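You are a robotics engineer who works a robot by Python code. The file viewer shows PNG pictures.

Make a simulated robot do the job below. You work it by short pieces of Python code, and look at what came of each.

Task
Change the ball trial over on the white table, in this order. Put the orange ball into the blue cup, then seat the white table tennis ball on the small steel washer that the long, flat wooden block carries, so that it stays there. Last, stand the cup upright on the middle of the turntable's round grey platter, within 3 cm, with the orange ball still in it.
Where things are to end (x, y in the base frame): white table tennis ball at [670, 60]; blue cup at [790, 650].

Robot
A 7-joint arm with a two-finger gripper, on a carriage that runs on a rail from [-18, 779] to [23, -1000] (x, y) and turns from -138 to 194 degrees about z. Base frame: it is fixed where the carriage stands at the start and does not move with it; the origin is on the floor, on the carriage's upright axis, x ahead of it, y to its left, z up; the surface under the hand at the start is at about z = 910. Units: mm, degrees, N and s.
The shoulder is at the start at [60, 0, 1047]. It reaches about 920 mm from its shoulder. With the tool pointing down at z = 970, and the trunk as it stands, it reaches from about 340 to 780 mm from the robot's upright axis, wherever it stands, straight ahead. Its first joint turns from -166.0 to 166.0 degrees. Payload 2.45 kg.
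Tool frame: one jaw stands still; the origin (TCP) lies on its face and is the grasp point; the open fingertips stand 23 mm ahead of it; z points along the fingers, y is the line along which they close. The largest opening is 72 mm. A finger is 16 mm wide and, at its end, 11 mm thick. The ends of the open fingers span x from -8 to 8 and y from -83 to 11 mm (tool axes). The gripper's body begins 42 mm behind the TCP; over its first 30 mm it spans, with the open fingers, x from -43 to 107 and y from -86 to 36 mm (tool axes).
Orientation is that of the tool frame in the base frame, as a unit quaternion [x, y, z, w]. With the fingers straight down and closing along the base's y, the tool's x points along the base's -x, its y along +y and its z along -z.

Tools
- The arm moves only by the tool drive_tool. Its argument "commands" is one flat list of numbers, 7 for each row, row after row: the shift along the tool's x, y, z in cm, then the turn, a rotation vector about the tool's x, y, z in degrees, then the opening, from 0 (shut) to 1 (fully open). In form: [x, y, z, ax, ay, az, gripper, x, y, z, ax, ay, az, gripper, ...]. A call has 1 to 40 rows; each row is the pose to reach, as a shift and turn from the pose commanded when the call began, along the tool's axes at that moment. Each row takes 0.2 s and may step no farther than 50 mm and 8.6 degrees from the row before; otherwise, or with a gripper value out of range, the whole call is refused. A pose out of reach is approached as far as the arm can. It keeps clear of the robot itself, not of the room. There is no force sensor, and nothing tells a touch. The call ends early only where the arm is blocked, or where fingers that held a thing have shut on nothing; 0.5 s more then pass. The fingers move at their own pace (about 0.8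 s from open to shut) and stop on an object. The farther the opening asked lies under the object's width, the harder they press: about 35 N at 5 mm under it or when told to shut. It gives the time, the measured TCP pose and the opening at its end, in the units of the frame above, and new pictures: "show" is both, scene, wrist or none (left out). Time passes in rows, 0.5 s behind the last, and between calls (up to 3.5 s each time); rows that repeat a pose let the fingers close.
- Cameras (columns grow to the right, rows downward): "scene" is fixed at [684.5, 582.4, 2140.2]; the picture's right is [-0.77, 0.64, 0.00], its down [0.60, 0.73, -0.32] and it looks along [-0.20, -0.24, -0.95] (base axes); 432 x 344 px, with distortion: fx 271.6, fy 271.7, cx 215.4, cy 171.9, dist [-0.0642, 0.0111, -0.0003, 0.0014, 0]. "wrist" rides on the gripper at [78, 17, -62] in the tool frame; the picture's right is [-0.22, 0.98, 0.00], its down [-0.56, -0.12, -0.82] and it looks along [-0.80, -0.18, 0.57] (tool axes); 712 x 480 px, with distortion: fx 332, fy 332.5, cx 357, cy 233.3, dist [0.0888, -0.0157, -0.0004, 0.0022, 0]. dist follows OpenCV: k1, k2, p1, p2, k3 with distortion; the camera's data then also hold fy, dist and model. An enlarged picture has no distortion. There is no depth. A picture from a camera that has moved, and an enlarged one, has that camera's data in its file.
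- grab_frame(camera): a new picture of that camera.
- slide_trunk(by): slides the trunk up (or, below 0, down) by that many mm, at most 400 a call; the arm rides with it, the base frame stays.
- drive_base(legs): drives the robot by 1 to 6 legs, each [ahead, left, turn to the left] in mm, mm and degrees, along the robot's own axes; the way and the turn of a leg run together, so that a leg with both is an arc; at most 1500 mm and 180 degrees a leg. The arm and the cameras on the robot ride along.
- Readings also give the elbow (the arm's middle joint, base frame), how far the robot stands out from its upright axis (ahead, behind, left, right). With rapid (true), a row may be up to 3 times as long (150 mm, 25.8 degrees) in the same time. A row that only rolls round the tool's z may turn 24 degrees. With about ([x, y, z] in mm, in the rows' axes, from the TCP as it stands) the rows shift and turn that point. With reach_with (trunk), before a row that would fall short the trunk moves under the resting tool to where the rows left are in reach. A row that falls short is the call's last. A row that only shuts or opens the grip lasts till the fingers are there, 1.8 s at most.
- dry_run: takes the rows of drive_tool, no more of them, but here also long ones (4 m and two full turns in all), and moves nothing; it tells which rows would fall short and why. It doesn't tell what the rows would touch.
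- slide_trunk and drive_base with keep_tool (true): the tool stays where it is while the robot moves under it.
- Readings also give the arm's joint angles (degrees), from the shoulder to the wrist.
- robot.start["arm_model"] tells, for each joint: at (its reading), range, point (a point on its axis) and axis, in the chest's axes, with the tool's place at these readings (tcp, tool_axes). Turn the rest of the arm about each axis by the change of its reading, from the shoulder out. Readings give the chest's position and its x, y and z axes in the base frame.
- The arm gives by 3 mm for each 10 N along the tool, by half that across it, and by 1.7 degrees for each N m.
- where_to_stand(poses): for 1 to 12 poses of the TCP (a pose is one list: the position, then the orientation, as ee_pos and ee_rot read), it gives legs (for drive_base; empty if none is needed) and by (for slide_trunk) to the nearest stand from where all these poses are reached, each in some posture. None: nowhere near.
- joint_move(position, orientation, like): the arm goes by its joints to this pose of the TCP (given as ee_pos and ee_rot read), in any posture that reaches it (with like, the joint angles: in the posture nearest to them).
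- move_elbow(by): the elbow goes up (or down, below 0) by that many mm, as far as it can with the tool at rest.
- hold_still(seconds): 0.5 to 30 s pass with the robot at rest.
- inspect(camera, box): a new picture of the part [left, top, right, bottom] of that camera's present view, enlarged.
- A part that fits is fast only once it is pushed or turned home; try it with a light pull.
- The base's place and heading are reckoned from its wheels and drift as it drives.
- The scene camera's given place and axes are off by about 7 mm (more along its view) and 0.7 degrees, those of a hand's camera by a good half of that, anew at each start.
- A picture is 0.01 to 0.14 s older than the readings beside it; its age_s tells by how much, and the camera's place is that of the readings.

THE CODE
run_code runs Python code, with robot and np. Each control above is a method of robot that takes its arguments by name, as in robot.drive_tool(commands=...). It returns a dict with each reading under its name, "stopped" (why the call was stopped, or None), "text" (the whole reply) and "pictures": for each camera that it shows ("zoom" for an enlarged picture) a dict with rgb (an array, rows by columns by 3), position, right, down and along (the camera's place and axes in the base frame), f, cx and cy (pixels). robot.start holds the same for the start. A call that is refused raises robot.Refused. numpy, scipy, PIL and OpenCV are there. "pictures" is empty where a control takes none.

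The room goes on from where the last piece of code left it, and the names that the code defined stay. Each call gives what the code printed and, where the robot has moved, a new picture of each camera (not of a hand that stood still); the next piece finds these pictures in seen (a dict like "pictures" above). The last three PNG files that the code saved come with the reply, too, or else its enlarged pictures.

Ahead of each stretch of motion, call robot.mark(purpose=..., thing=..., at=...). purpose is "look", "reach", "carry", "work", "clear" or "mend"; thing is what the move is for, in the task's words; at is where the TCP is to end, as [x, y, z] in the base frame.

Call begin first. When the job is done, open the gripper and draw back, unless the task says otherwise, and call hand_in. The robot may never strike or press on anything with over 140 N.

Request:
begin()

```text
The code runs in /workdir/runs/start0.
t: 0.0
ee_pos: [384.8, 8.7, 1319.1]
ee_rot: [0.001, 1.0, 0.0, 0.0]
gripper_width: 71.8
joint angles: [-0.3, -5.2, 1.1, 93.7, -36.2, 111.5, -34.9]
elbow: [61.1, 0.1, 1453.8]
trunk travel left (down, up): [-530.0, 60.0]
robot x, y, heading: [-1.4, 0.0, 0.0]
stands out: [447.0, 228.0, 992.0, 1213.0]
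chest position: [-0.2, -0.0, 1046.1]
chest axes: [[1.0, 0.0, 0.0], [0.0, 1.0, 0.0], [0.0, 0.0, 1.0]]
at 0 s; pictures: scene, wrist
```

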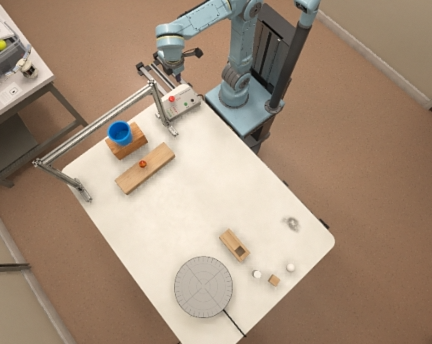

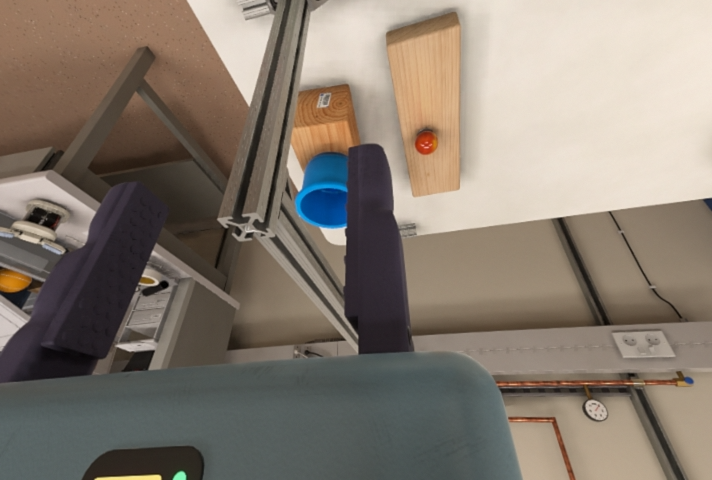

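```python
import cv2, json
from PIL import Image
s=robot.start
for k,v in s.items():
    if k!='pictures': print(k, v)
for c,p in s['pictures'].items():
    print(c,{k:v for k,v in p.items() if k!='rgb'})
z1=robot.inspect(camera='scene',box=[90,90,200,200])
z2=robot.inspect(camera='scene',box=[205,200,315,305])
z3=robot.inspect(camera='scene',box=[15,30,345,344])
for z in (z1,z2,z3):
    p=z['pictures']['zoom']; print(p['rgb'].shape,{k:v for k,v in p.items() if k!='rgb'})
```

```text
stopped None
text t: 0.0
ee_pos: [384.8, 8.7, 1319.1]
ee_rot: [0.001, 1.0, 0.0, 0.0]
gripper_width: 71.8
joint angles: [-0.3, -5.2, 1.1, 93.7, -36.2, 111.5, -34.9]
elbow: [61.1, 0.1, 1453.8]
trunk travel left (down, up): [-530.0, 60.0]
robot x, y, heading: [-1.4, 0.0, 0.0]
stands out: [447.0, 228.0, 992.0, 1213.0]
chest position: [-0.2, -0.0, 1046.1]
chest axes: [[1.0, 0.0, 0.0], [0.0, 1.0, 0.0], [0.0, 0.0, 1.0]]
t 0.0
ee_pos [384.8, 8.7, 1319.1]
ee_rot [0.001, 1.0, 0.0, 0.0]
gripper_width 71.8
joint angles [-0.3, -5.2, 1.1, 93.7, -36.2, 111.5, -34.9]
elbow [61.1, 0.1, 1453.8]
trunk travel left (down, up) [-530.0, 60.0]
robot x, y, heading [-1.4, 0.0, 0.0]
stands out [447.0, 228.0, 992.0, 1213.0]
chest position [-0.2, -0.0, 1046.1]
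chest axes [[1.0, 0.0, 0.0], [0.0, 1.0, 0.0], [0.0, 0.0, 1.0]]
arm_model {'at': [-0.32, -5.16, 1.11, 93.71, -36.22, 111.53, -34.89], 'range': [[-164.0, 164.0], [-84.0, 118.0], [-147.0, 147.0], [2.0, 147.0], [-164.0, 164.0], [-164.0, 164.0], [-172.0, 172.0]], 'point': [[60.0, 0.0, -168.4], [60.0, 0.0, 0.0], [49.1, 0.0, 121.3], [61.6, 0.8, 407.7], [164.3, 3.4, 448.6], [384.6, 8.9, 454.1], [384.6, 8.9, 384.1]], 'axis': [[0.0, 0.0, -1.0], [-0.0056, 1.0, 0.0], [-0.0899, -0.0005, 0.996], [-0.0249, 0.9997, -0.0018], [0.9994, 0.0249, 0.0252], [0.4953, 0.7103, -0.5001], [0.0001, 0.0, -1.0]], 'slides': [False, False, False, False, False, False, False], 'tcp': [384.6, 8.9, 272.5], 'tool_axes': [[-1.0, 0.0, -0.0001], [0.0, 1.0, 0.0], [0.0001, 0.0, -1.0]]}
scene {'position': array([ 684.5,  582.4, 2140.2]), 'right': array([-0.7723,  0.6352,  0.    ]), 'down': array([ 0.6025,  0.7326, -0.3168]), 'along': array([-0.2012, -0.2447, -0.9485]), 'f': 271.6, 'cx': 215.4, 'cy': 171.9, 'fy': 271.7, 'dist': array([-0.0642,  0.0111, -0.0003,  0.0014,  0.    ]), 'model': 'radial', 'age_s': 0.032}
wrist {'position': array([ 306.5,   25.2, 1380.6]), 'right': array([ 2.180e-01,  9.759e-01, -2.000e-04]), 'down': array([ 0.5594, -0.1248,  0.8194]), 'along': array([ 0.7997, -0.1787, -0.5732]), 'f': 332.0, 'cx': 357.0, 'cy': 233.3, 'fy': 332.5, 'dist': array([ 0.0888, -0.0157, -0.0004,  0.0022,  0.    ]), 'model': 'radial', 'age_s': 0.041}
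(343, 432, 3) {'position': array([ 684.5,  582.4, 2140.2]), 'right': array([-0.7723,  0.6352,  0.    ]), 'down': array([ 0.6025,  0.7326, -0.3168]), 'along': array([-0.2012, -0.2447, -0.9485]), 'f': 831.0, 'cx': 435.6, 'cy': 255.4, 'age_s': 0.032}
(343, 432, 3) {'position': array([ 684.5,  582.4, 2140.2]), 'right': array([-0.7723,  0.6352,  0.    ]), 'down': array([ 0.6025,  0.7326, -0.3168]), 'along': array([-0.2012, -0.2447, -0.9485]), 'f': 862.8, 'cx': 71.2, 'cy': -89.6, 'age_s': 0.032}
(343, 432, 3) {'position': array([ 684.5,  582.4, 2140.2]), 'right': array([-0.7723,  0.6352,  0.    ]), 'down': array([ 0.6025,  0.7326, -0.3168]), 'along': array([-0.2012, -0.2447, -0.9485]), 'f': 280.4, 'cx': 241.8, 'cy': 154.2, 'age_s': 0.032}
at 0 s; pictures: 002_zoom.png, 003_zoom.png, 004_zoom.png
```

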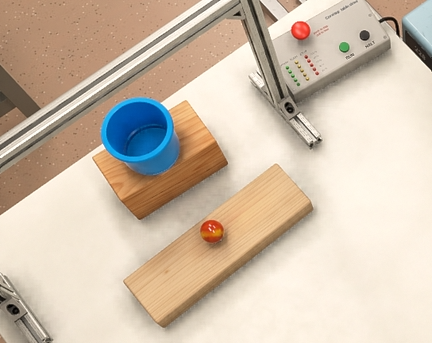

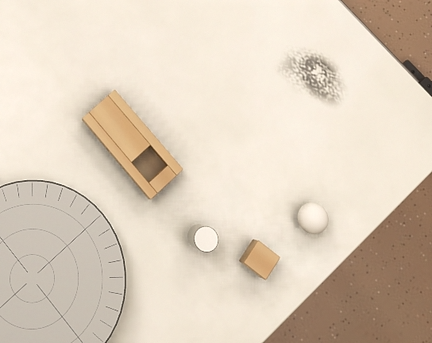

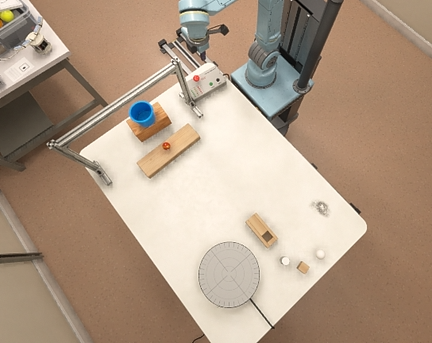

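```python
from scipy.spatial.transform import Rotation as R
def up(p,name,k=2):
    im=Image.fromarray(p['rgb']); im=im.resize((im.width*k,im.height*k),Image.BICUBIC); im.save(name)
def ray(p,u,v):
    fx=p['f']; fy=p.get('fy',fx)
    if 'dist' in p:
        K=np.array([[fx,0,p['cx']],[0,fy,p['cy']],[0,0,1]])
        x,y=cv2.undistortPoints(np.array([[[u,v]]],float),K,np.array(p['dist']))[0,0]
    else: x,y=(u-p['cx'])/fx,(v-p['cy'])/fy
    d=np.array(p['right'])*x+np.array(p['down'])*y+np.array(p['along'])
    return np.array(p['position'],float),d/np.linalg.norm(d)
def onz(p,u,v,z):
    o,d=ray(p,u,v); return o+d*(z-o[2])/d[2]
def proj(p,P):
    q=np.array(P,float)-p['position']; c=np.array([q@p['right'],q@p['down'],q@p['along']])
    fx=p['f']; fy=p.get('fy',fx)
    K=np.array([[fx,0,p['cx']],[0,fy,p['cy']],[0,0,1]])
    return cv2.projectPoints(c.reshape(1,3),np.zeros(3),np.zeros(3),K,np.array(p.get('dist',np.zeros(5))))[0].ravel()
def tri(*rs):
    A=np.zeros((3,3));b=np.zeros(3)
    for o,d in rs:
        M=np.eye(3)-np.outer(d,d);A+=M;b+=M@o
    P=np.linalg.solve(A,b)
    return P,[float(np.linalg.norm(np.cross(P-o,d))) for o,d in rs]
def zoom(cam,box,name=None,k=2):
    p=robot.inspect(camera=cam,box=list(box))['pictures']['zoom']
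    if name: up(p,name,k)
    return p
np.set_printoptions(precision=2,suppress=True)
a1=zoom('scene',[105,115,177,172+8],'a1.png')
a2=zoom('wrist',[280,0,480,240],'a2.png')
a3=zoom('scene',[245,245,317,302],'a3.png')
```

```text
at 0 s; pictures: a1.png, a2.png, a3.png
```

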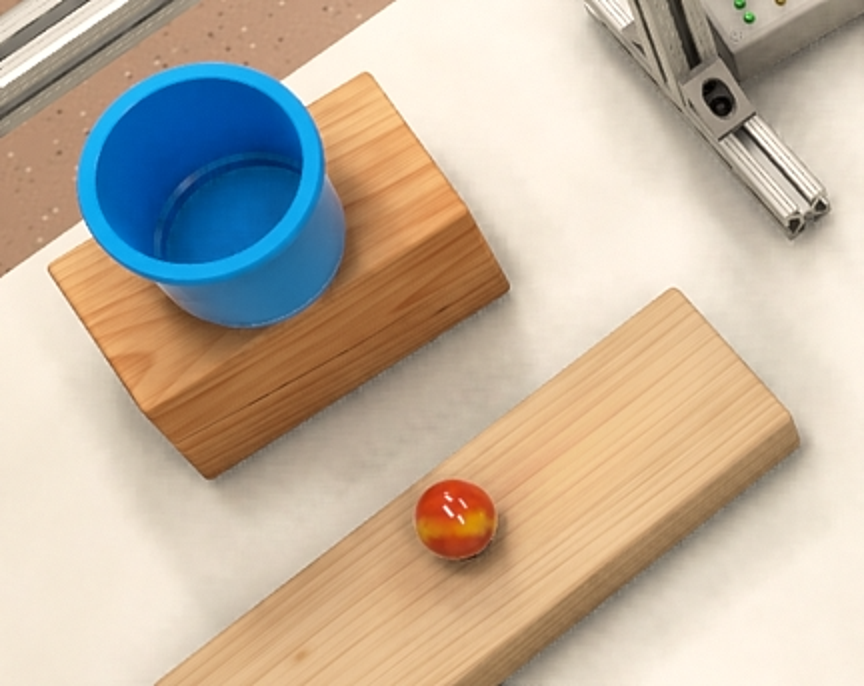

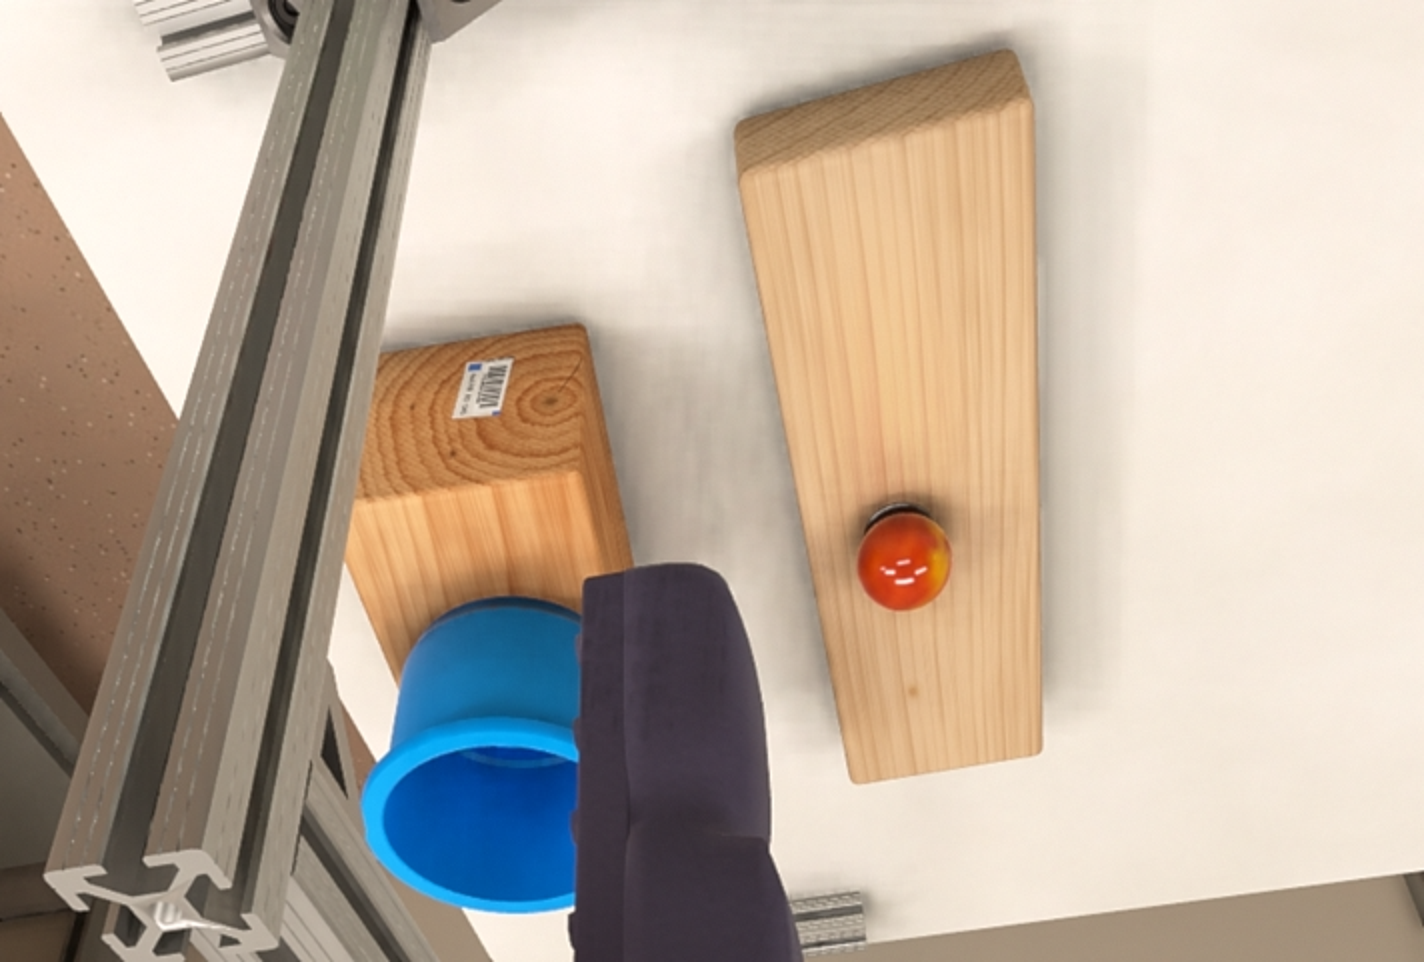

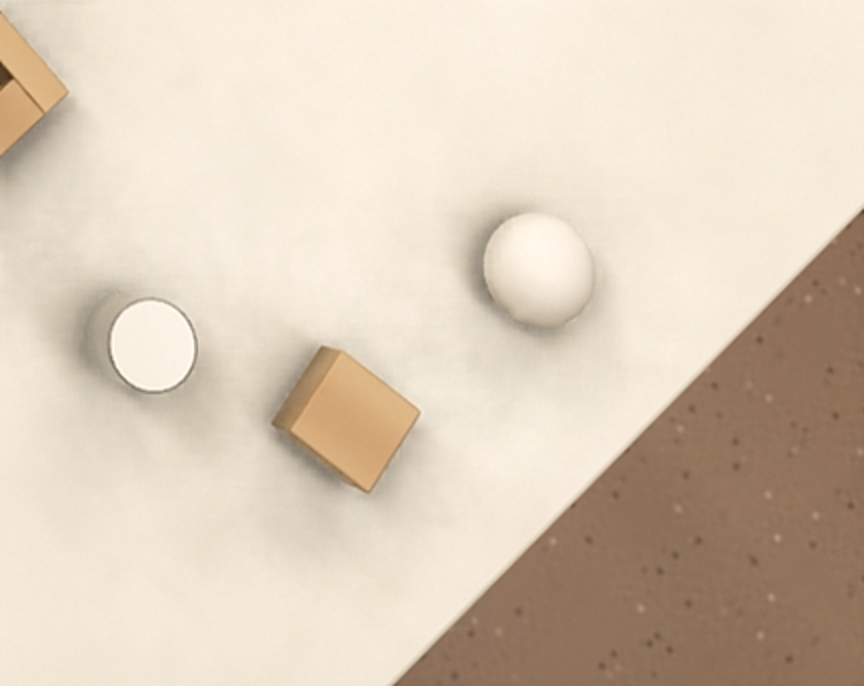

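```python
def r2(p,u,v,k=2): return ray(p,(u+.5)/k-.5,(v+.5)/k-.5)
def z2(p,u,v,z,k=2): return onz(p,(u+.5)/k-.5,(v+.5)/k-.5,z)
print('ball',tri(r2(a1,456,519),r2(a2,904,561)))
print('long block top corner near +y',tri(r2(a1,793,415),r2(a2,1030,97)))
print('long block bot corner near +y',tri(r2(a1,799,443),r2(a2,1014,50)))
print('long block top corner near -y',tri(r2(a1,675,288),r2(a2,742,180)))
print('short block top near +y',tri(r2(a1,468,211),r2(a2,582,473)))
print('short block bot near +y',tri(r2(a1,510,289),r2(a2,585,325)))
print('ball diam', 82/2/a1['f']*np.linalg.norm(np.array([670,60,950])-a1['position']), 93/2/a2['f']*np.linalg.norm(np.array([670,60,950])-a2['position']))
for z in (910,930):
    print('white',z2(a3,539,269,z),'cube',z2(a3,355,420,z+10),'cyl',z2(a3,153,345,z+30))
print('white diam', 113/2/a3['f']*((z2(a3,539,269,930)-a3['position'])@a3['along']))
a4=zoom('scene',[20,50,210,215],'a4.png',3)
a5=zoom('scene',[165,250,245,325],'a5.png',3)
w0=robot.grab_frame(camera='wrist')['pictures']['wrist']; up(w0,'w0.png')
```

```text
ball (array([667.07,  47.74, 974.48]), [7.715877305472098, 7.715877305472275])
long block top corner near +y (array([520.03,  93.82, 957.97]), [7.523670587009953, 7.523670587009971])
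long block bot corner near +y (array([521.45,  93.98, 926.44]), [8.17748179616512, 8.17748179616508])
long block top corner near -y (array([525.1 ,   9.47, 956.94]), [7.336811232623236, 7.336811232623408])
short block top near +y (array([ 581.48,  -54.4 , 1004.52]), [7.743831106046396, 7.743831106046214])
short block bot near +y (array([581.18, -54.86, 921.81]), [8.51187738468481, 8.511877384684928])
ball diam 37.68567427622432 37.96030025702863
white [449.69 807.45 910.  ] cube [539.38 800.18 920.  ] cyl [580.53 732.34 940.  ]
white [453.51 803.79 930.  ] cube [541.76 796.61 940.  ] cyl [582.26 729.84 960.  ]
white diam 41.20240931051201
at 0 s; pictures: a4.png, a5.png, w0.png
```

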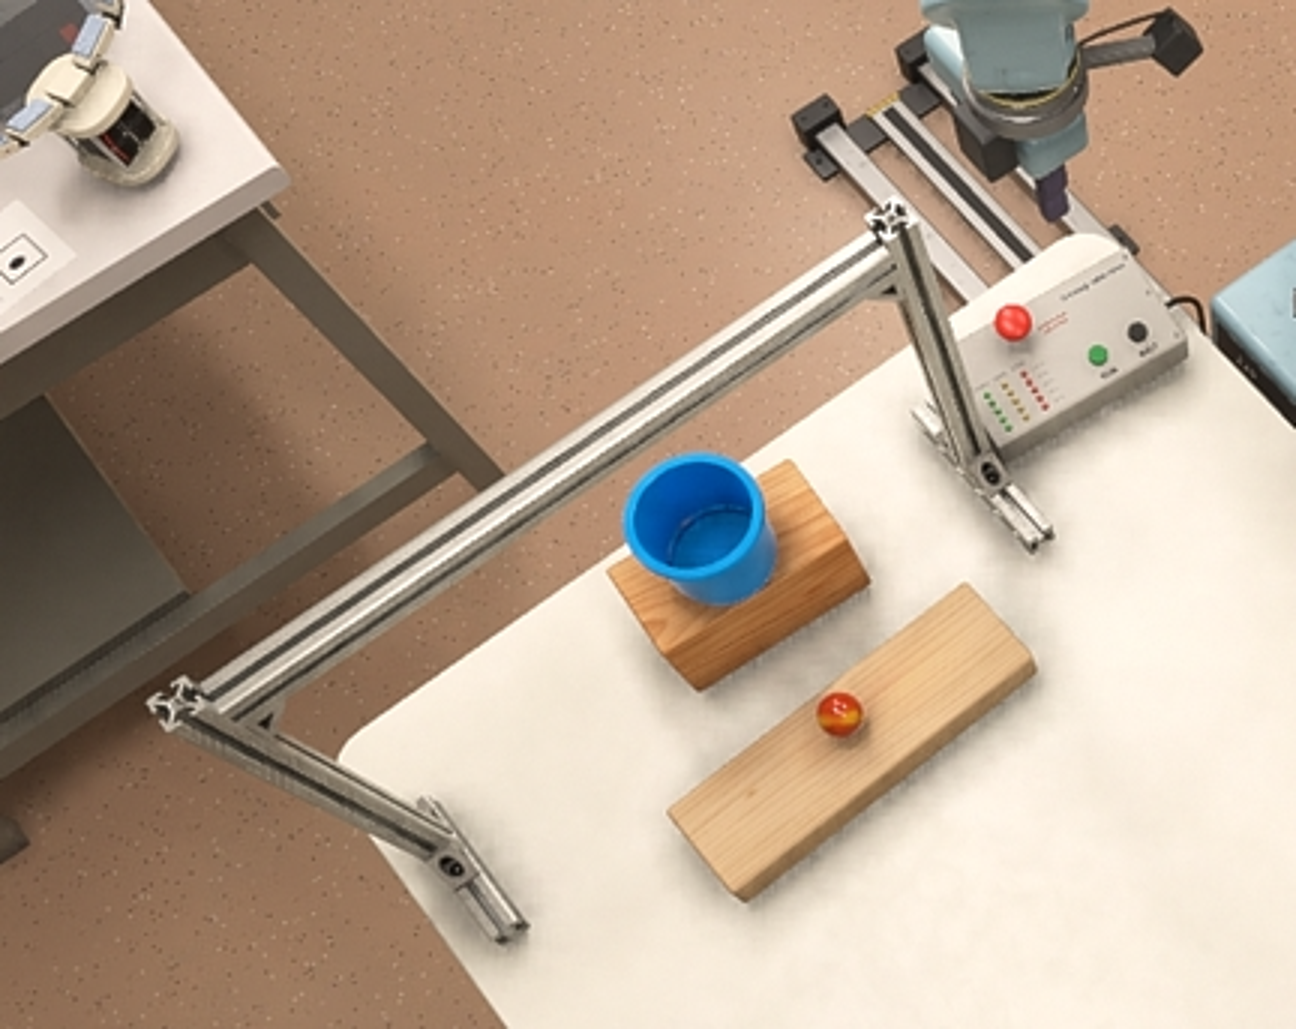

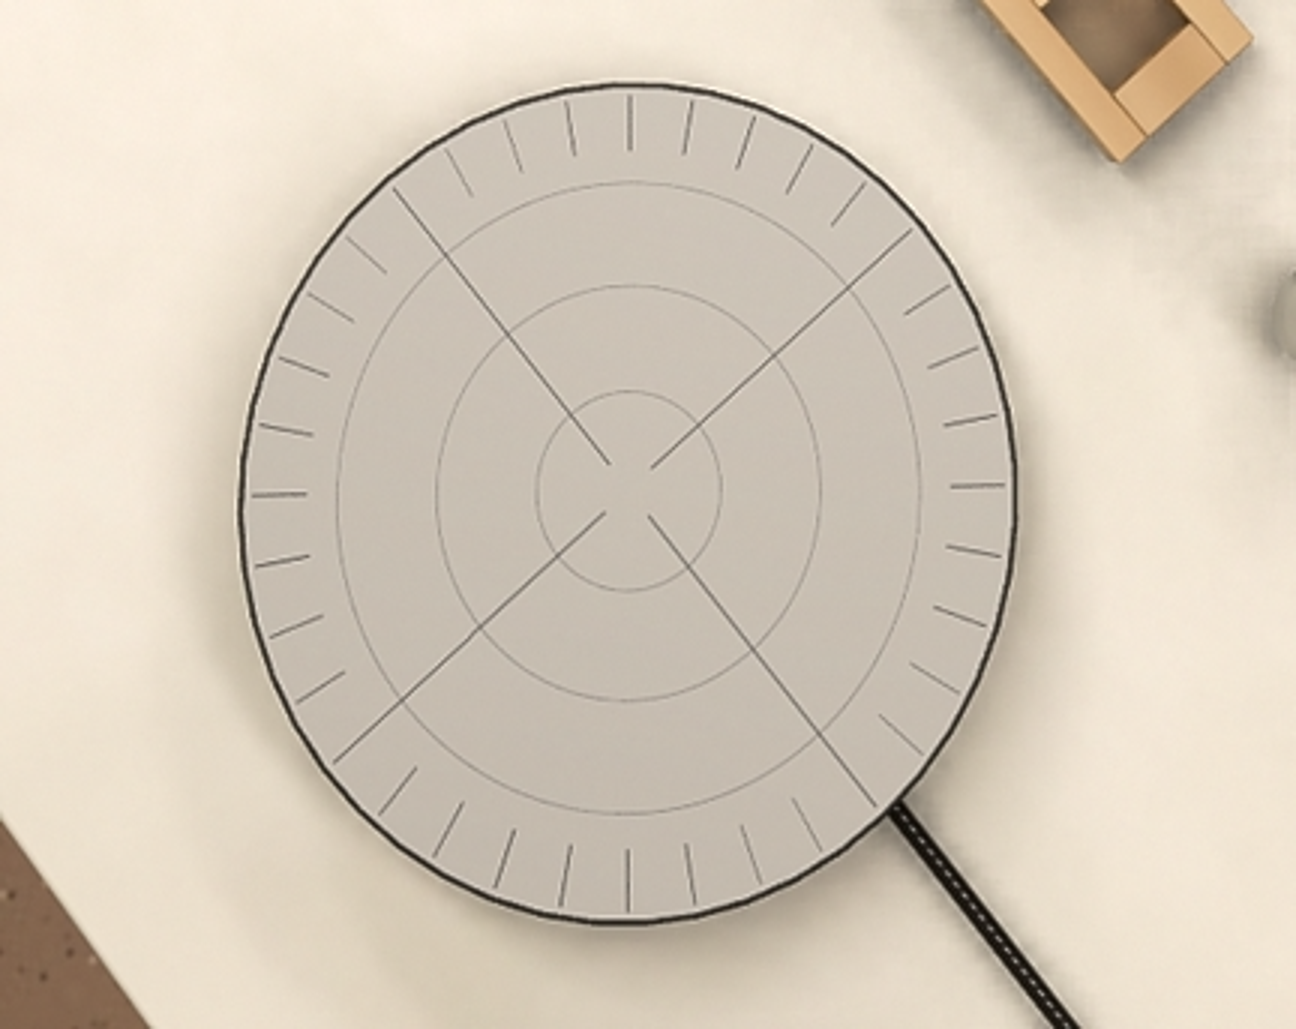

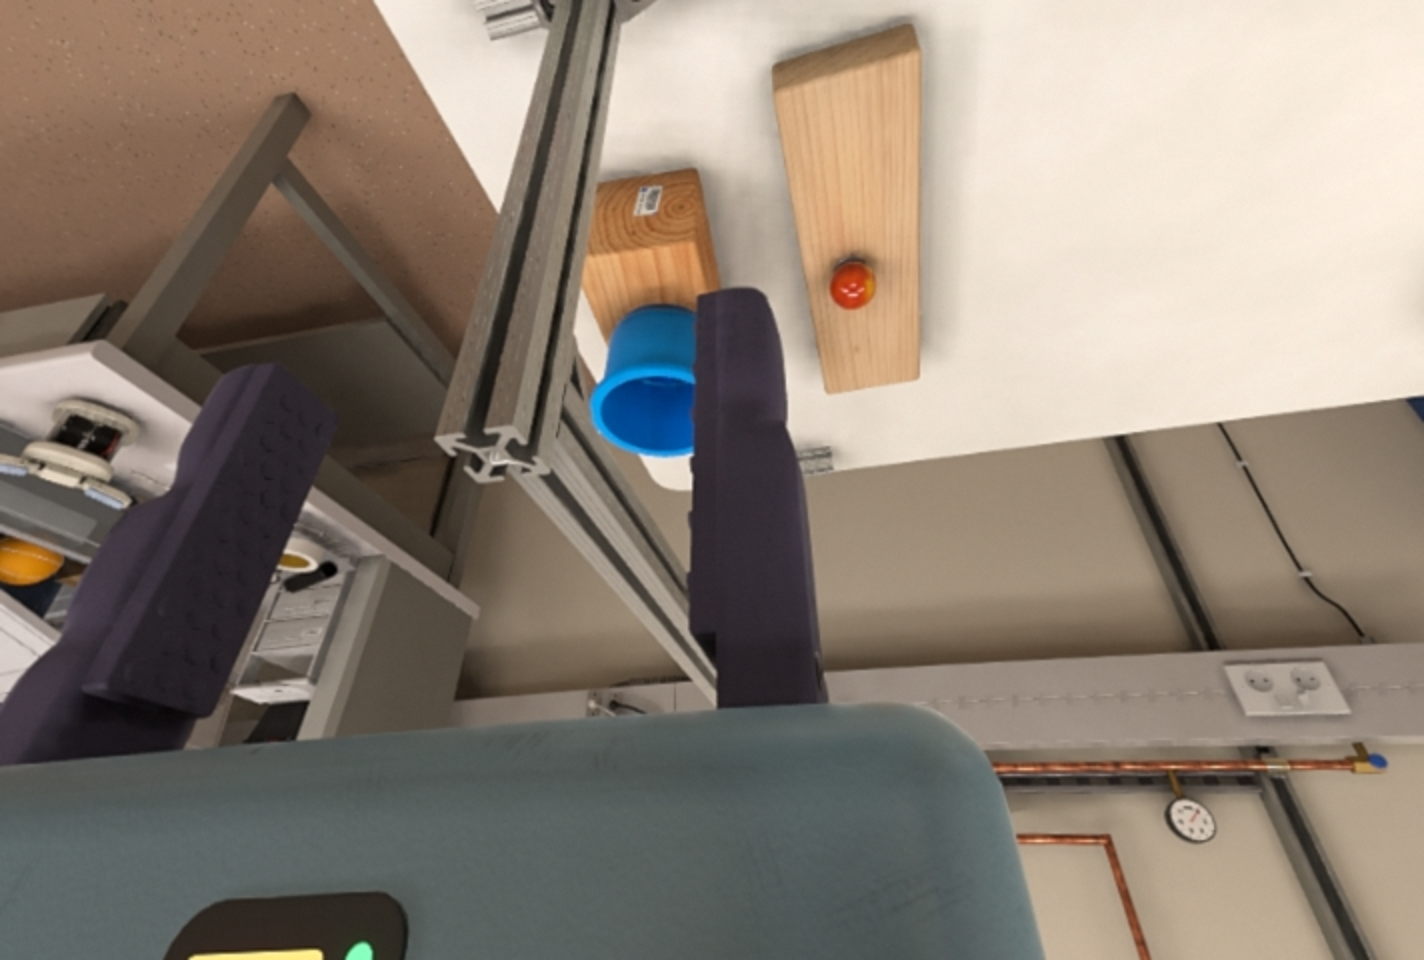

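```python
print('post top',tri(r2(a4,892,218,3),r2(w0,495,457)))
zt=tri(r2(a4,892,218,3),r2(w0,495,457))[0][2]
print('near top',z2(a4,892,218,zt,3),'far top',z2(a4,177,703,zt,3))
print('far foot end',tri(r2(a4,512,930,3),r2(a2,865,915)))
print('near foot end',z2(a4,1040,540,925,3), z2(a4,920,412,925,3))
print('near foot end -y',tri(r2(a4,920,410,3),r2(a2,160,45)))
for z in (910,930,950,970): print('platter',z2(a5,629,490,z,3), np.linalg.norm(z2(a5,240,495,z,3)-z2(a5,1017,485,z,3)))
print('finger tip in scene', (proj(a4,[384.8,8.7+5,1319.1-23])+.5)*3, (proj(a4,[306.5,25.2,1380.6])+.5)*3)
for z in (950,960,970,975): print('ball',z2(a1,456,519,z),z2(a2,904,561,z))
print('cup top',tri(r2(a1,202,172),r2(a2,498,813)))
for z in (1070,1080,1090):
    pts=[z2(a1,u,v,z) for u,v in [(78,180),(326,165),(205,62),(200,285),(110,100),(290,250)]]
    pts=np.array(pts)[:,:2]
    A=np.c_[2*pts,np.ones(len(pts))]; s_=np.linalg.lstsq(A,(pts**2).sum(1),rcond=None)[0]; print(z,s_[:2],2*np.sqrt(s_[2]+s_[0]**2+s_[1]**2))
    pts=[z2(a2,u,v,z) for u,v in [(362,815),(510,716),(520,912),(410,745),(410,880),(570,722),(570,907)]]
    pts=np.array(pts)[:,:2]
    A=np.c_[2*pts,np.ones(len(pts))]; s_=np.linalg.lstsq(A,(pts**2).sum(1),rcond=None)[0]; print(z,s_[:2],2*np.sqrt(s_[2]+s_[0]**2+s_[1]**2))
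b1=zoom('scene',[140,0,280,110],'b1.png',3)
b2=zoom('scene',[145,30,217,90],'b2.png',3)
b3=zoom('scene',[190,0,340,160],'b3.png',3)
```

```text
post top (array([ 455.63,  -81.41, 1261.82]), [4.393226187601801, 4.393226187601773])
near top [ 454.73  -86.92 1261.82] far top [ 966.32  -76.38 1261.82]
far foot end (array([958.44,  14.  , 928.45]), [10.096451952565426, 10.09645195256551])
near foot end [454.73  -5.95 925.  ] [ 461.45 -167.48  925.  ]
near foot end -y (array([ 459.72, -154.24,  934.53]), [8.189909753270033, 8.189909753270168])
platter [787.38 626.18 910.  ] 246.7544442174078
platter [785.71 625.47 930.  ] 242.7428291268956
platter [784.04 624.76 950.  ] 238.73121403638334
platter [782.36 624.05 970.  ] 234.71959894587116
finger tip in scene [1067.02  228.6 ] [1169.65   76.22]
ball [670.47  28.9  950.  ] [682.25  55.41 950.  ]
ball [670.58  33.55 960.  ] [673.53  54.71 960.  ]
ball [670.7  38.2 970. ] [664.8  54.  970. ]
ball [670.76  40.53 975.  ] [660.44  53.65 975.  ]
cup top (array([ 664.73, -104.06, 1069.18]), [6.7134140227779175, 6.713414022777827])
1070 [ 665.93 -111.45] 105.76098750614149
1070 [665.18 -91.41] 106.79088302922675
1080 [ 666.11 -104.97] 104.7727517791292
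1080 [653.63 -87.65] 103.35267043951008
1090 [666.28 -98.49] 103.78451605210302
1090 [642.08 -83.9 ] 99.91445785229847
at 0 s; pictures: b1.png, b2.png, b3.png
```

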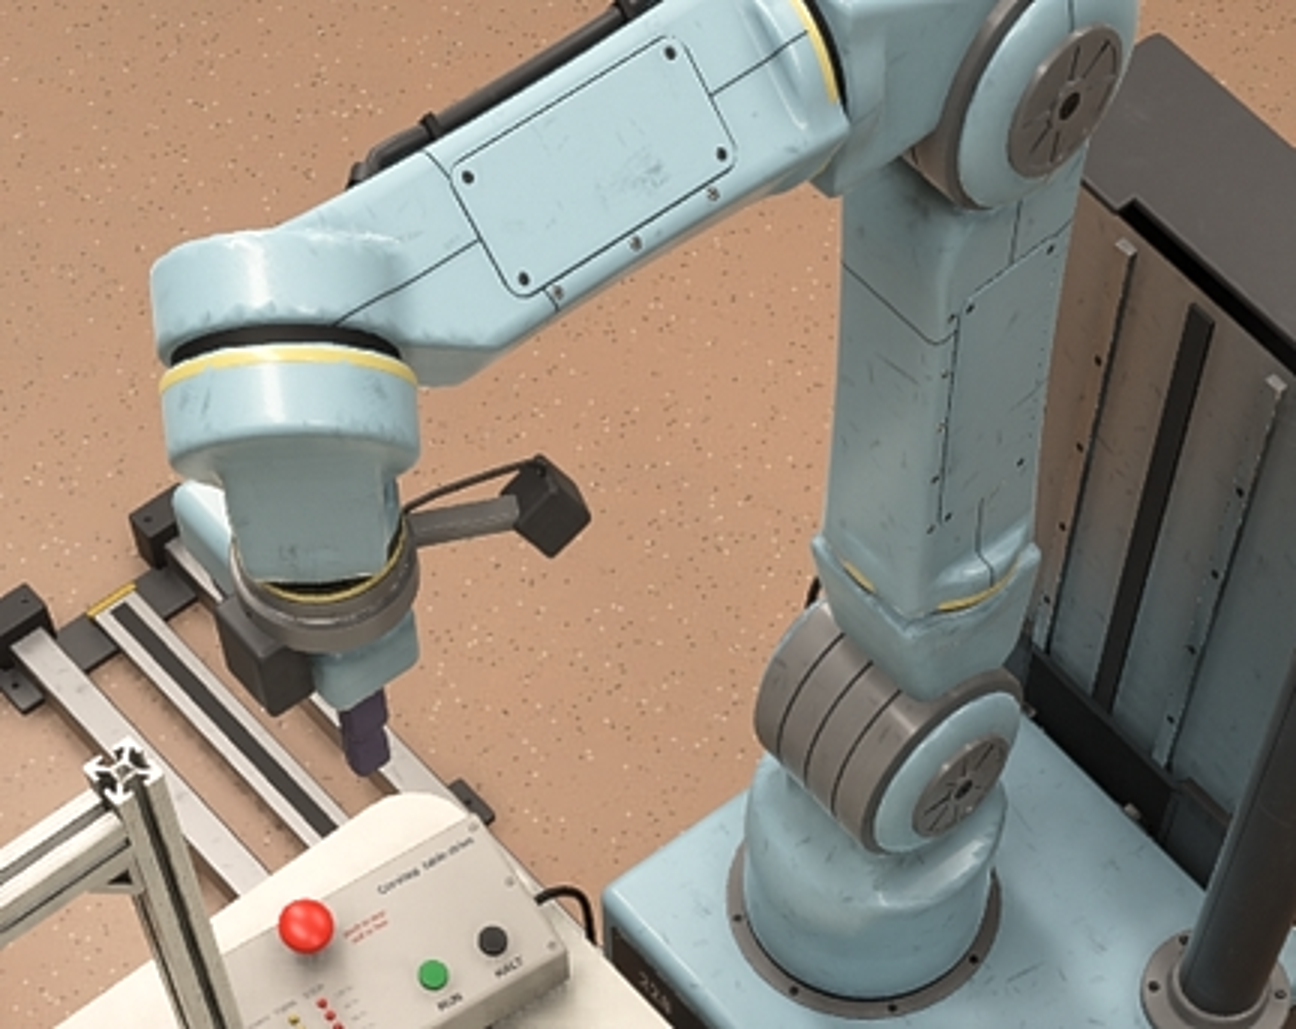

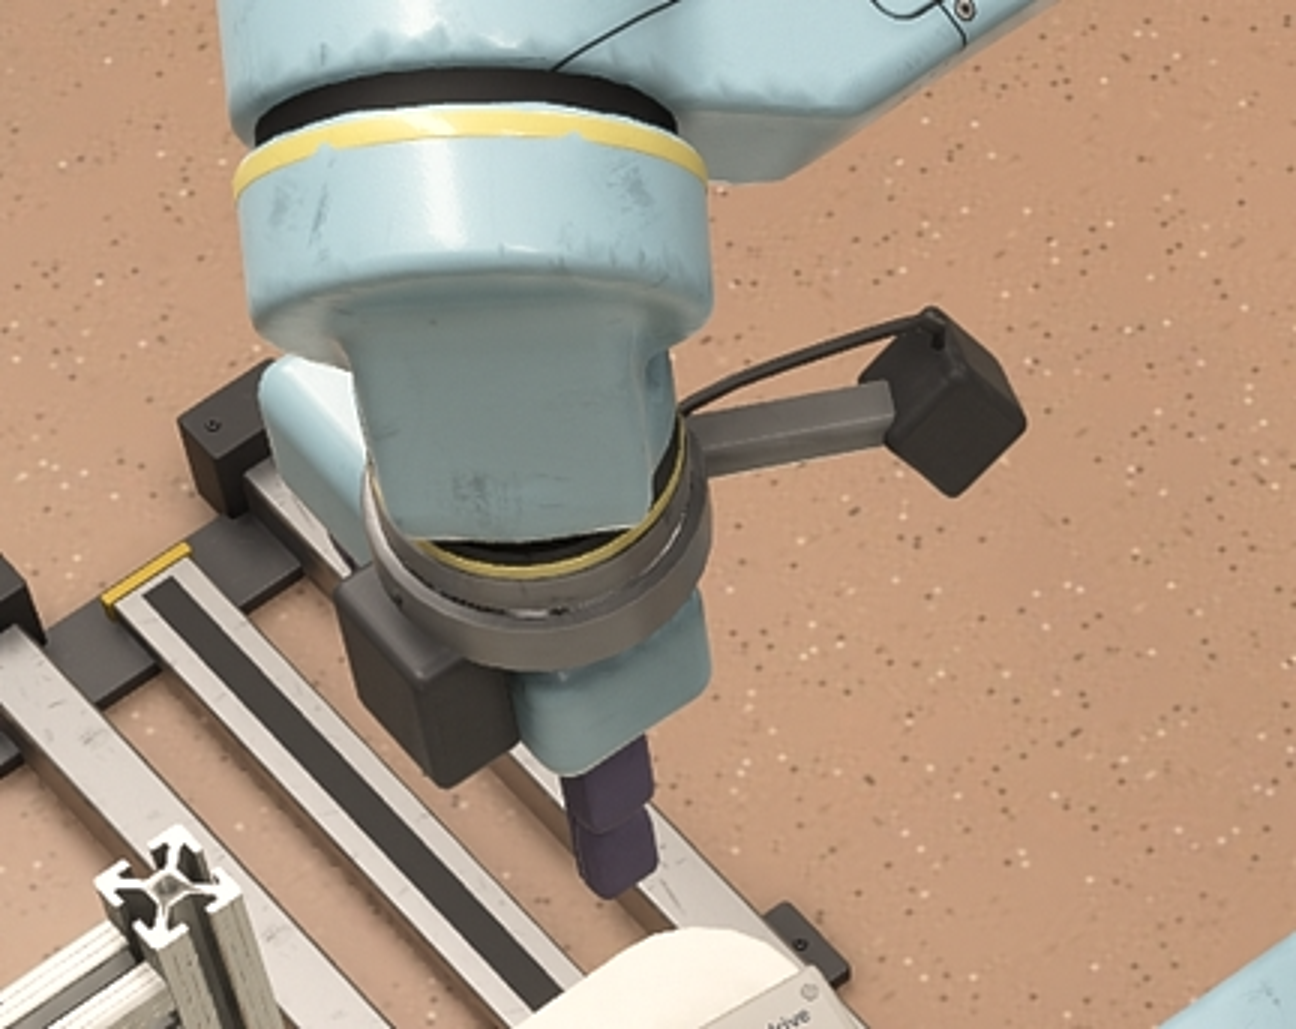

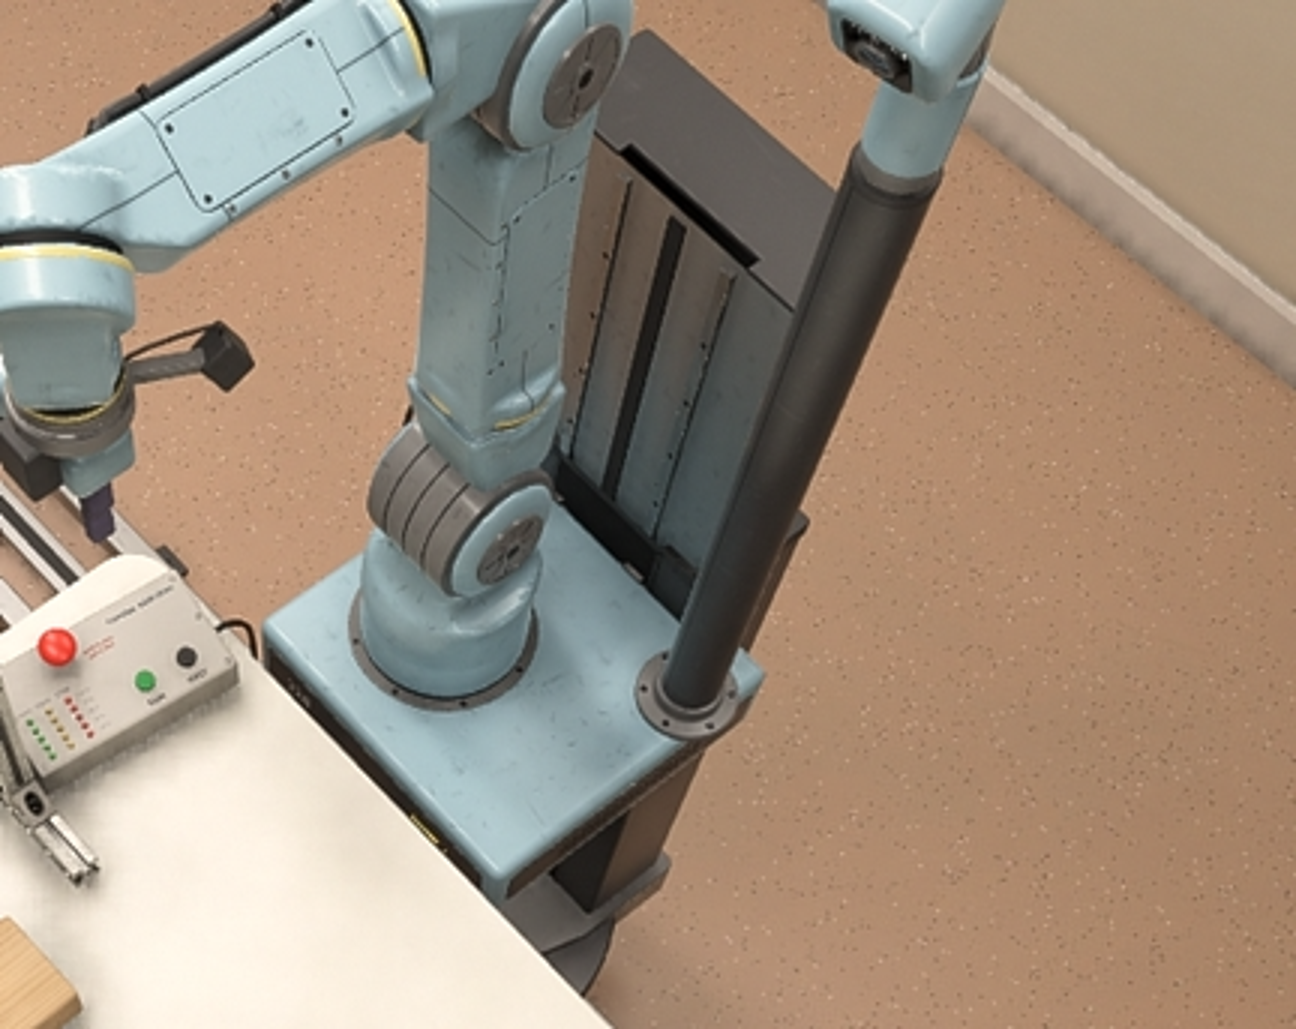

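```python
from scipy.optimize import least_squares
AM=robot.start['arm_model']
R0=R.from_quat([0,1,0,0])
def ori(psi,th,roll=0): return R.from_euler('z',psi,degrees=True)*R.from_euler('y',-th,degrees=True)*R.from_euler('x',roll,degrees=True)*R0
def fk(q):
    Rm=np.eye(3);t=np.zeros(3);pts=[];axs=[]
    for i in range(7):
        a=np.array(AM['axis'][i]);a=a/np.linalg.norm(a);p=np.array(AM['point'][i])
        pts.append(Rm@p+t);axs.append(Rm@a)
        Ri=R.from_rotvec(a*np.radians(q[i]-AM['at'][i])).as_matrix()
        t=Rm@(p-Ri@p)+t;Rm=Rm@Ri
    return Rm@np.array(AM['tcp'])+t,R.from_matrix(Rm@np.array(AM['tool_axes']).T),np.array(pts),np.array(axs)
def ik(P,Rt,chest,q0):
    lo,hi=np.array(AM['range']).T
    def f(q):
        p,r,_,_=fk(q); return np.r_[p+chest-P,200*(r*Rt.inv()).as_rotvec(),0.003*(q-q0),0.01*q[2]]
    s=least_squares(f,np.clip(q0,lo+.1,hi-.1),bounds=(lo,hi)); return s.x,np.linalg.norm(s.fun[:6])
def tcp_for(c,Rt,off): return np.array(c,float)-Rt.apply(off)
poses={'orange':(tcp_for([668,57,967],ori(-55,20),[0,-20,5]),ori(-55,20)),
 'release':(tcp_for([665,-88,1055],ori(-70,40),[0,-20,5]),ori(-70,40)),
 'white':(tcp_for([453,826,930],ori(30,10),[0,-20,8]),ori(30,10)),
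 'cup':(tcp_for([665,-90,1062],ori(-60,40),[0,-53,0]),ori(-60,40)),
 'turn':(tcp_for([790,650,1010],ori(30,40),[0,-53,0]),ori(30,40))}
for y in (330,380,420):
    ch=np.array([-0.023*y,y,1046.]);print('stand',y)
    for k,(P,Rt) in poses.items():
        q,e=ik(P,Rt,ch,np.array(AM['at'])); print('  ',k,P,q,round(e,2),'elbow',fk(q)[2][3]+ch)
print(robot.where_to_stand(poses=[list(map(float,P))+list(map(float,Rt.as_quat())) for P,Rt in poses.values()])['text'])
sc=robot.start['pictures']['scene']
print('table edge',onz(sc,205,99,910),onz(sc,333,233,910))
# finger model overlay
def tool2w(st,p): return np.array(st['ee_pos'])+R.from_quat(st['ee_rot']).apply(p)
im=cv2.resize(w0['rgb'],None,fx=2,fy=2,interpolation=cv2.INTER_CUBIC)
def drawbox(im,p,st,lo,hi,k=2,col=(0,255,0)):
    import itertools
    C=list(itertools.product(*zip(lo,hi)))
    for i in range(8):
        for j in range(i):
            if sum(a!=b for a,b in zip(C[i],C[j]))==1:
                pts=np.array([(proj(p,tool2w(st,np.array(C[i])*(1-t)+np.array(C[j])*t))+.5)*k-.5 for t in np.linspace(0,1,8)])
                cv2.polylines(im,[np.round(pts).astype(np.int32)],False,col,1,cv2.LINE_AA)
drawbox(im,w0,robot.start,[-8,0,-42],[8,11,23]);drawbox(im,w0,robot.start,[-8,-83,-42],[8,-72,23])
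Image.fromarray(im).save('ov.png')
```

```text
stand 330
   orange [683.4   69.87 971.7 ] [ 17.95  49.8   -2.69  71.69 -27.07  50.03  31.39] 0.0 elbow [ 370.28  225.21 1278.81]
   release [ 682.69  -78.14 1058.83] [ 25.38  51.8   -3.29  57.19 -48.18  52.89  48.18] 0.0 elbow [ 361.04  181.22 1266.99]
   white [441.8  842.63 937.88] [-53.17  49.37   1.31  77.65 -20.77  51.33  15.26] 0.0 elbow [ 251.23  597.07 1281.3 ]
   cup [ 710.9  -63.5 1062. ] [ 24.79  52.87  -2.84  54.38 -41.78  48.93  37.78] 0.0 elbow [ 366.39  182.96 1260.52]
   turn [ 763.5  695.9 1010. ] [-25.7   58.46   2.67  51.89  -8.59  34.48 -12.72] 0.0 elbow [ 381.35  490.32 1225.77]
stand 380
   orange [683.4   69.87 971.7 ] [ 22.39  52.79  -2.27  65.27 -25.95  52.9   24.72] 0.0 elbow [ 371.01  246.7  1260.98]
   release [ 682.69  -78.14 1058.83] [ 29.54  57.26  -2.73  45.73 -44.99  56.66  38.9 ] 0.0 elbow [ 365.42  199.97 1233.38]
   white [441.8  842.63 937.88] [-50.08  44.51   1.28  88.23 -18.75  44.31  14.75] 0.0 elbow [ 250.67  619.78 1308.61]
   cup [ 710.9  -63.5 1062. ] [ 28.98  58.61  -2.09  42.29 -38.56  53.75  28.09] 0.0 elbow [ 371.16  201.33 1224.78]
   turn [ 763.5  695.9 1010. ] [-21.24  54.59   3.55  60.23  -2.73  29.65 -18.88] 0.0 elbow [ 379.36  510.11 1250.06]
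stand 420
   orange [683.4   69.87 971.7 ] [ 25.78  55.87  -1.88  58.67 -25.49  56.31  19.24] 0.0 elbow [ 371.69  263.46 1242.09]
   release [ 682.69  -78.14 1058.83] [ 32.79  64.24  -1.95  30.75 -43.36  63.64  29.19] 0.0 elbow [ 370.97  212.   1187.98]
   white [441.8  842.63 937.88] [-47.33  41.16   1.26  95.56 -17.23  39.44  13.57] 0.0 elbow [ 250.28  638.19 1326.43]
   cup [ 710.9  -63.5 1062. ] [ 32.21  66.94  -1.12  24.27 -37.49  63.29  17.42] 0.0 elbow [ 378.66  212.38 1169.78]
   turn [ 763.5  695.9 1010. ] [-17.39  52.28   4.46  65.21   2.19  27.17 -25.09] 0.0 elbow [ 378.11  525.82 1264.16]
legs: [[-7.2, 321.8, 0.0]]
by: 0.0
table edge [208.72 -82.75 910.  ] [199.29 824.8  910.  ]
at 0 s; pictures: scene, wrist, ov.png
```

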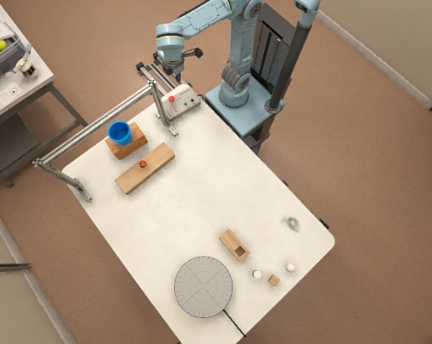

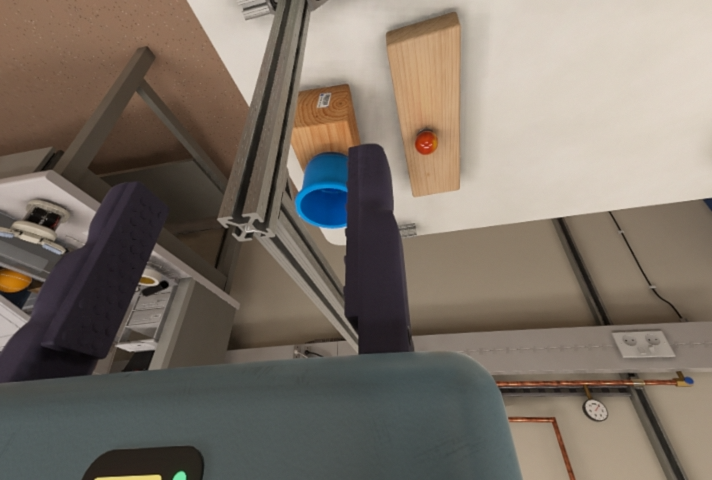

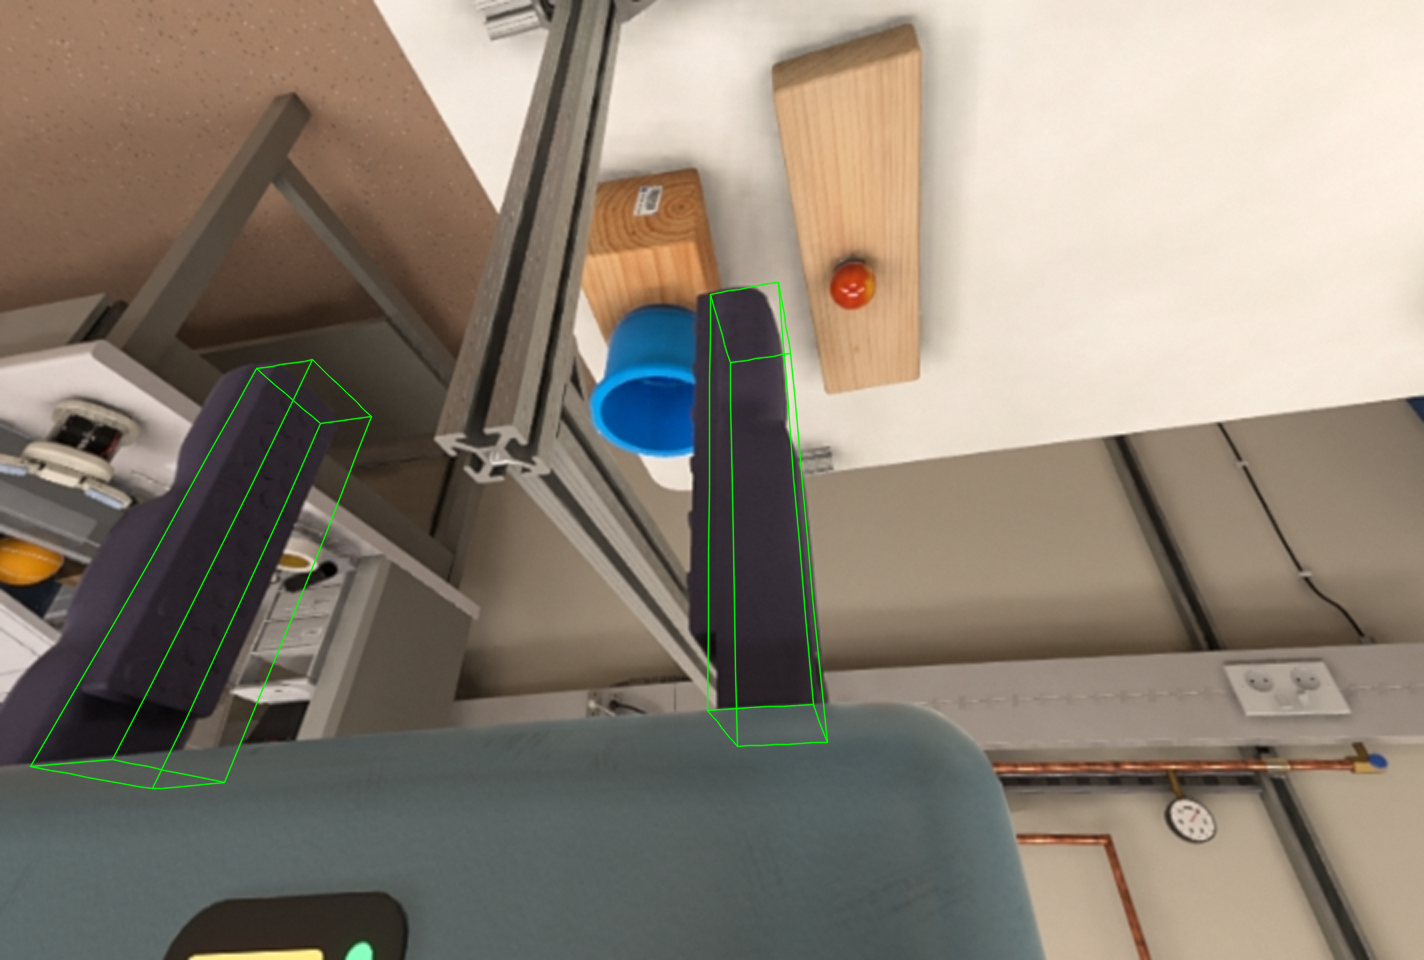

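```python
views=[]
def snap(st,boxes=()):
    d={'st':st,'full':robot.grab_frame(camera='wrist')['pictures']['wrist'],'z':[zoom('wrist',b) for b in boxes]}
    views.append(d); return d
v0=snap(robot.start,[[280,0,480,240],[200,180,380,360],[0,160,200,380],[300,130,450,340]])
robot.mark(purpose='reach',thing='orange ball',at=[377,359,1319])
st=robot.drive_base(legs=[[-8,350,0]])
print(st['text'])
v1=snap(st); up(v1['full'],'w1.png')
```

```text
t: 2.6
ee_pos: [377.4, 347.8, 1320.0]
ee_rot: [0.005, 1.0, 0.0, 0.0]
gripper_width: 71.8
joint angles: [-0.3, -5.2, 1.1, 93.7, -36.2, 111.5, -34.9]
elbow: [54.2, 343.3, 1454.7]
trunk travel left (down, up): [-530.0, 60.0]
robot x, y, heading: [-5.8, 342.9, -0.4]
stands out: [447.0, 228.0, 651.0, 1556.0]
chest position: [-6.6, 342.2, 1046.2]
chest axes: [[1.0, -0.0092, 0.0001], [0.0092, 1.0, 0.0001], [-0.0001, -0.0001, 1.0]]
at 3 s; pictures: scene, wrist, w1.png
```

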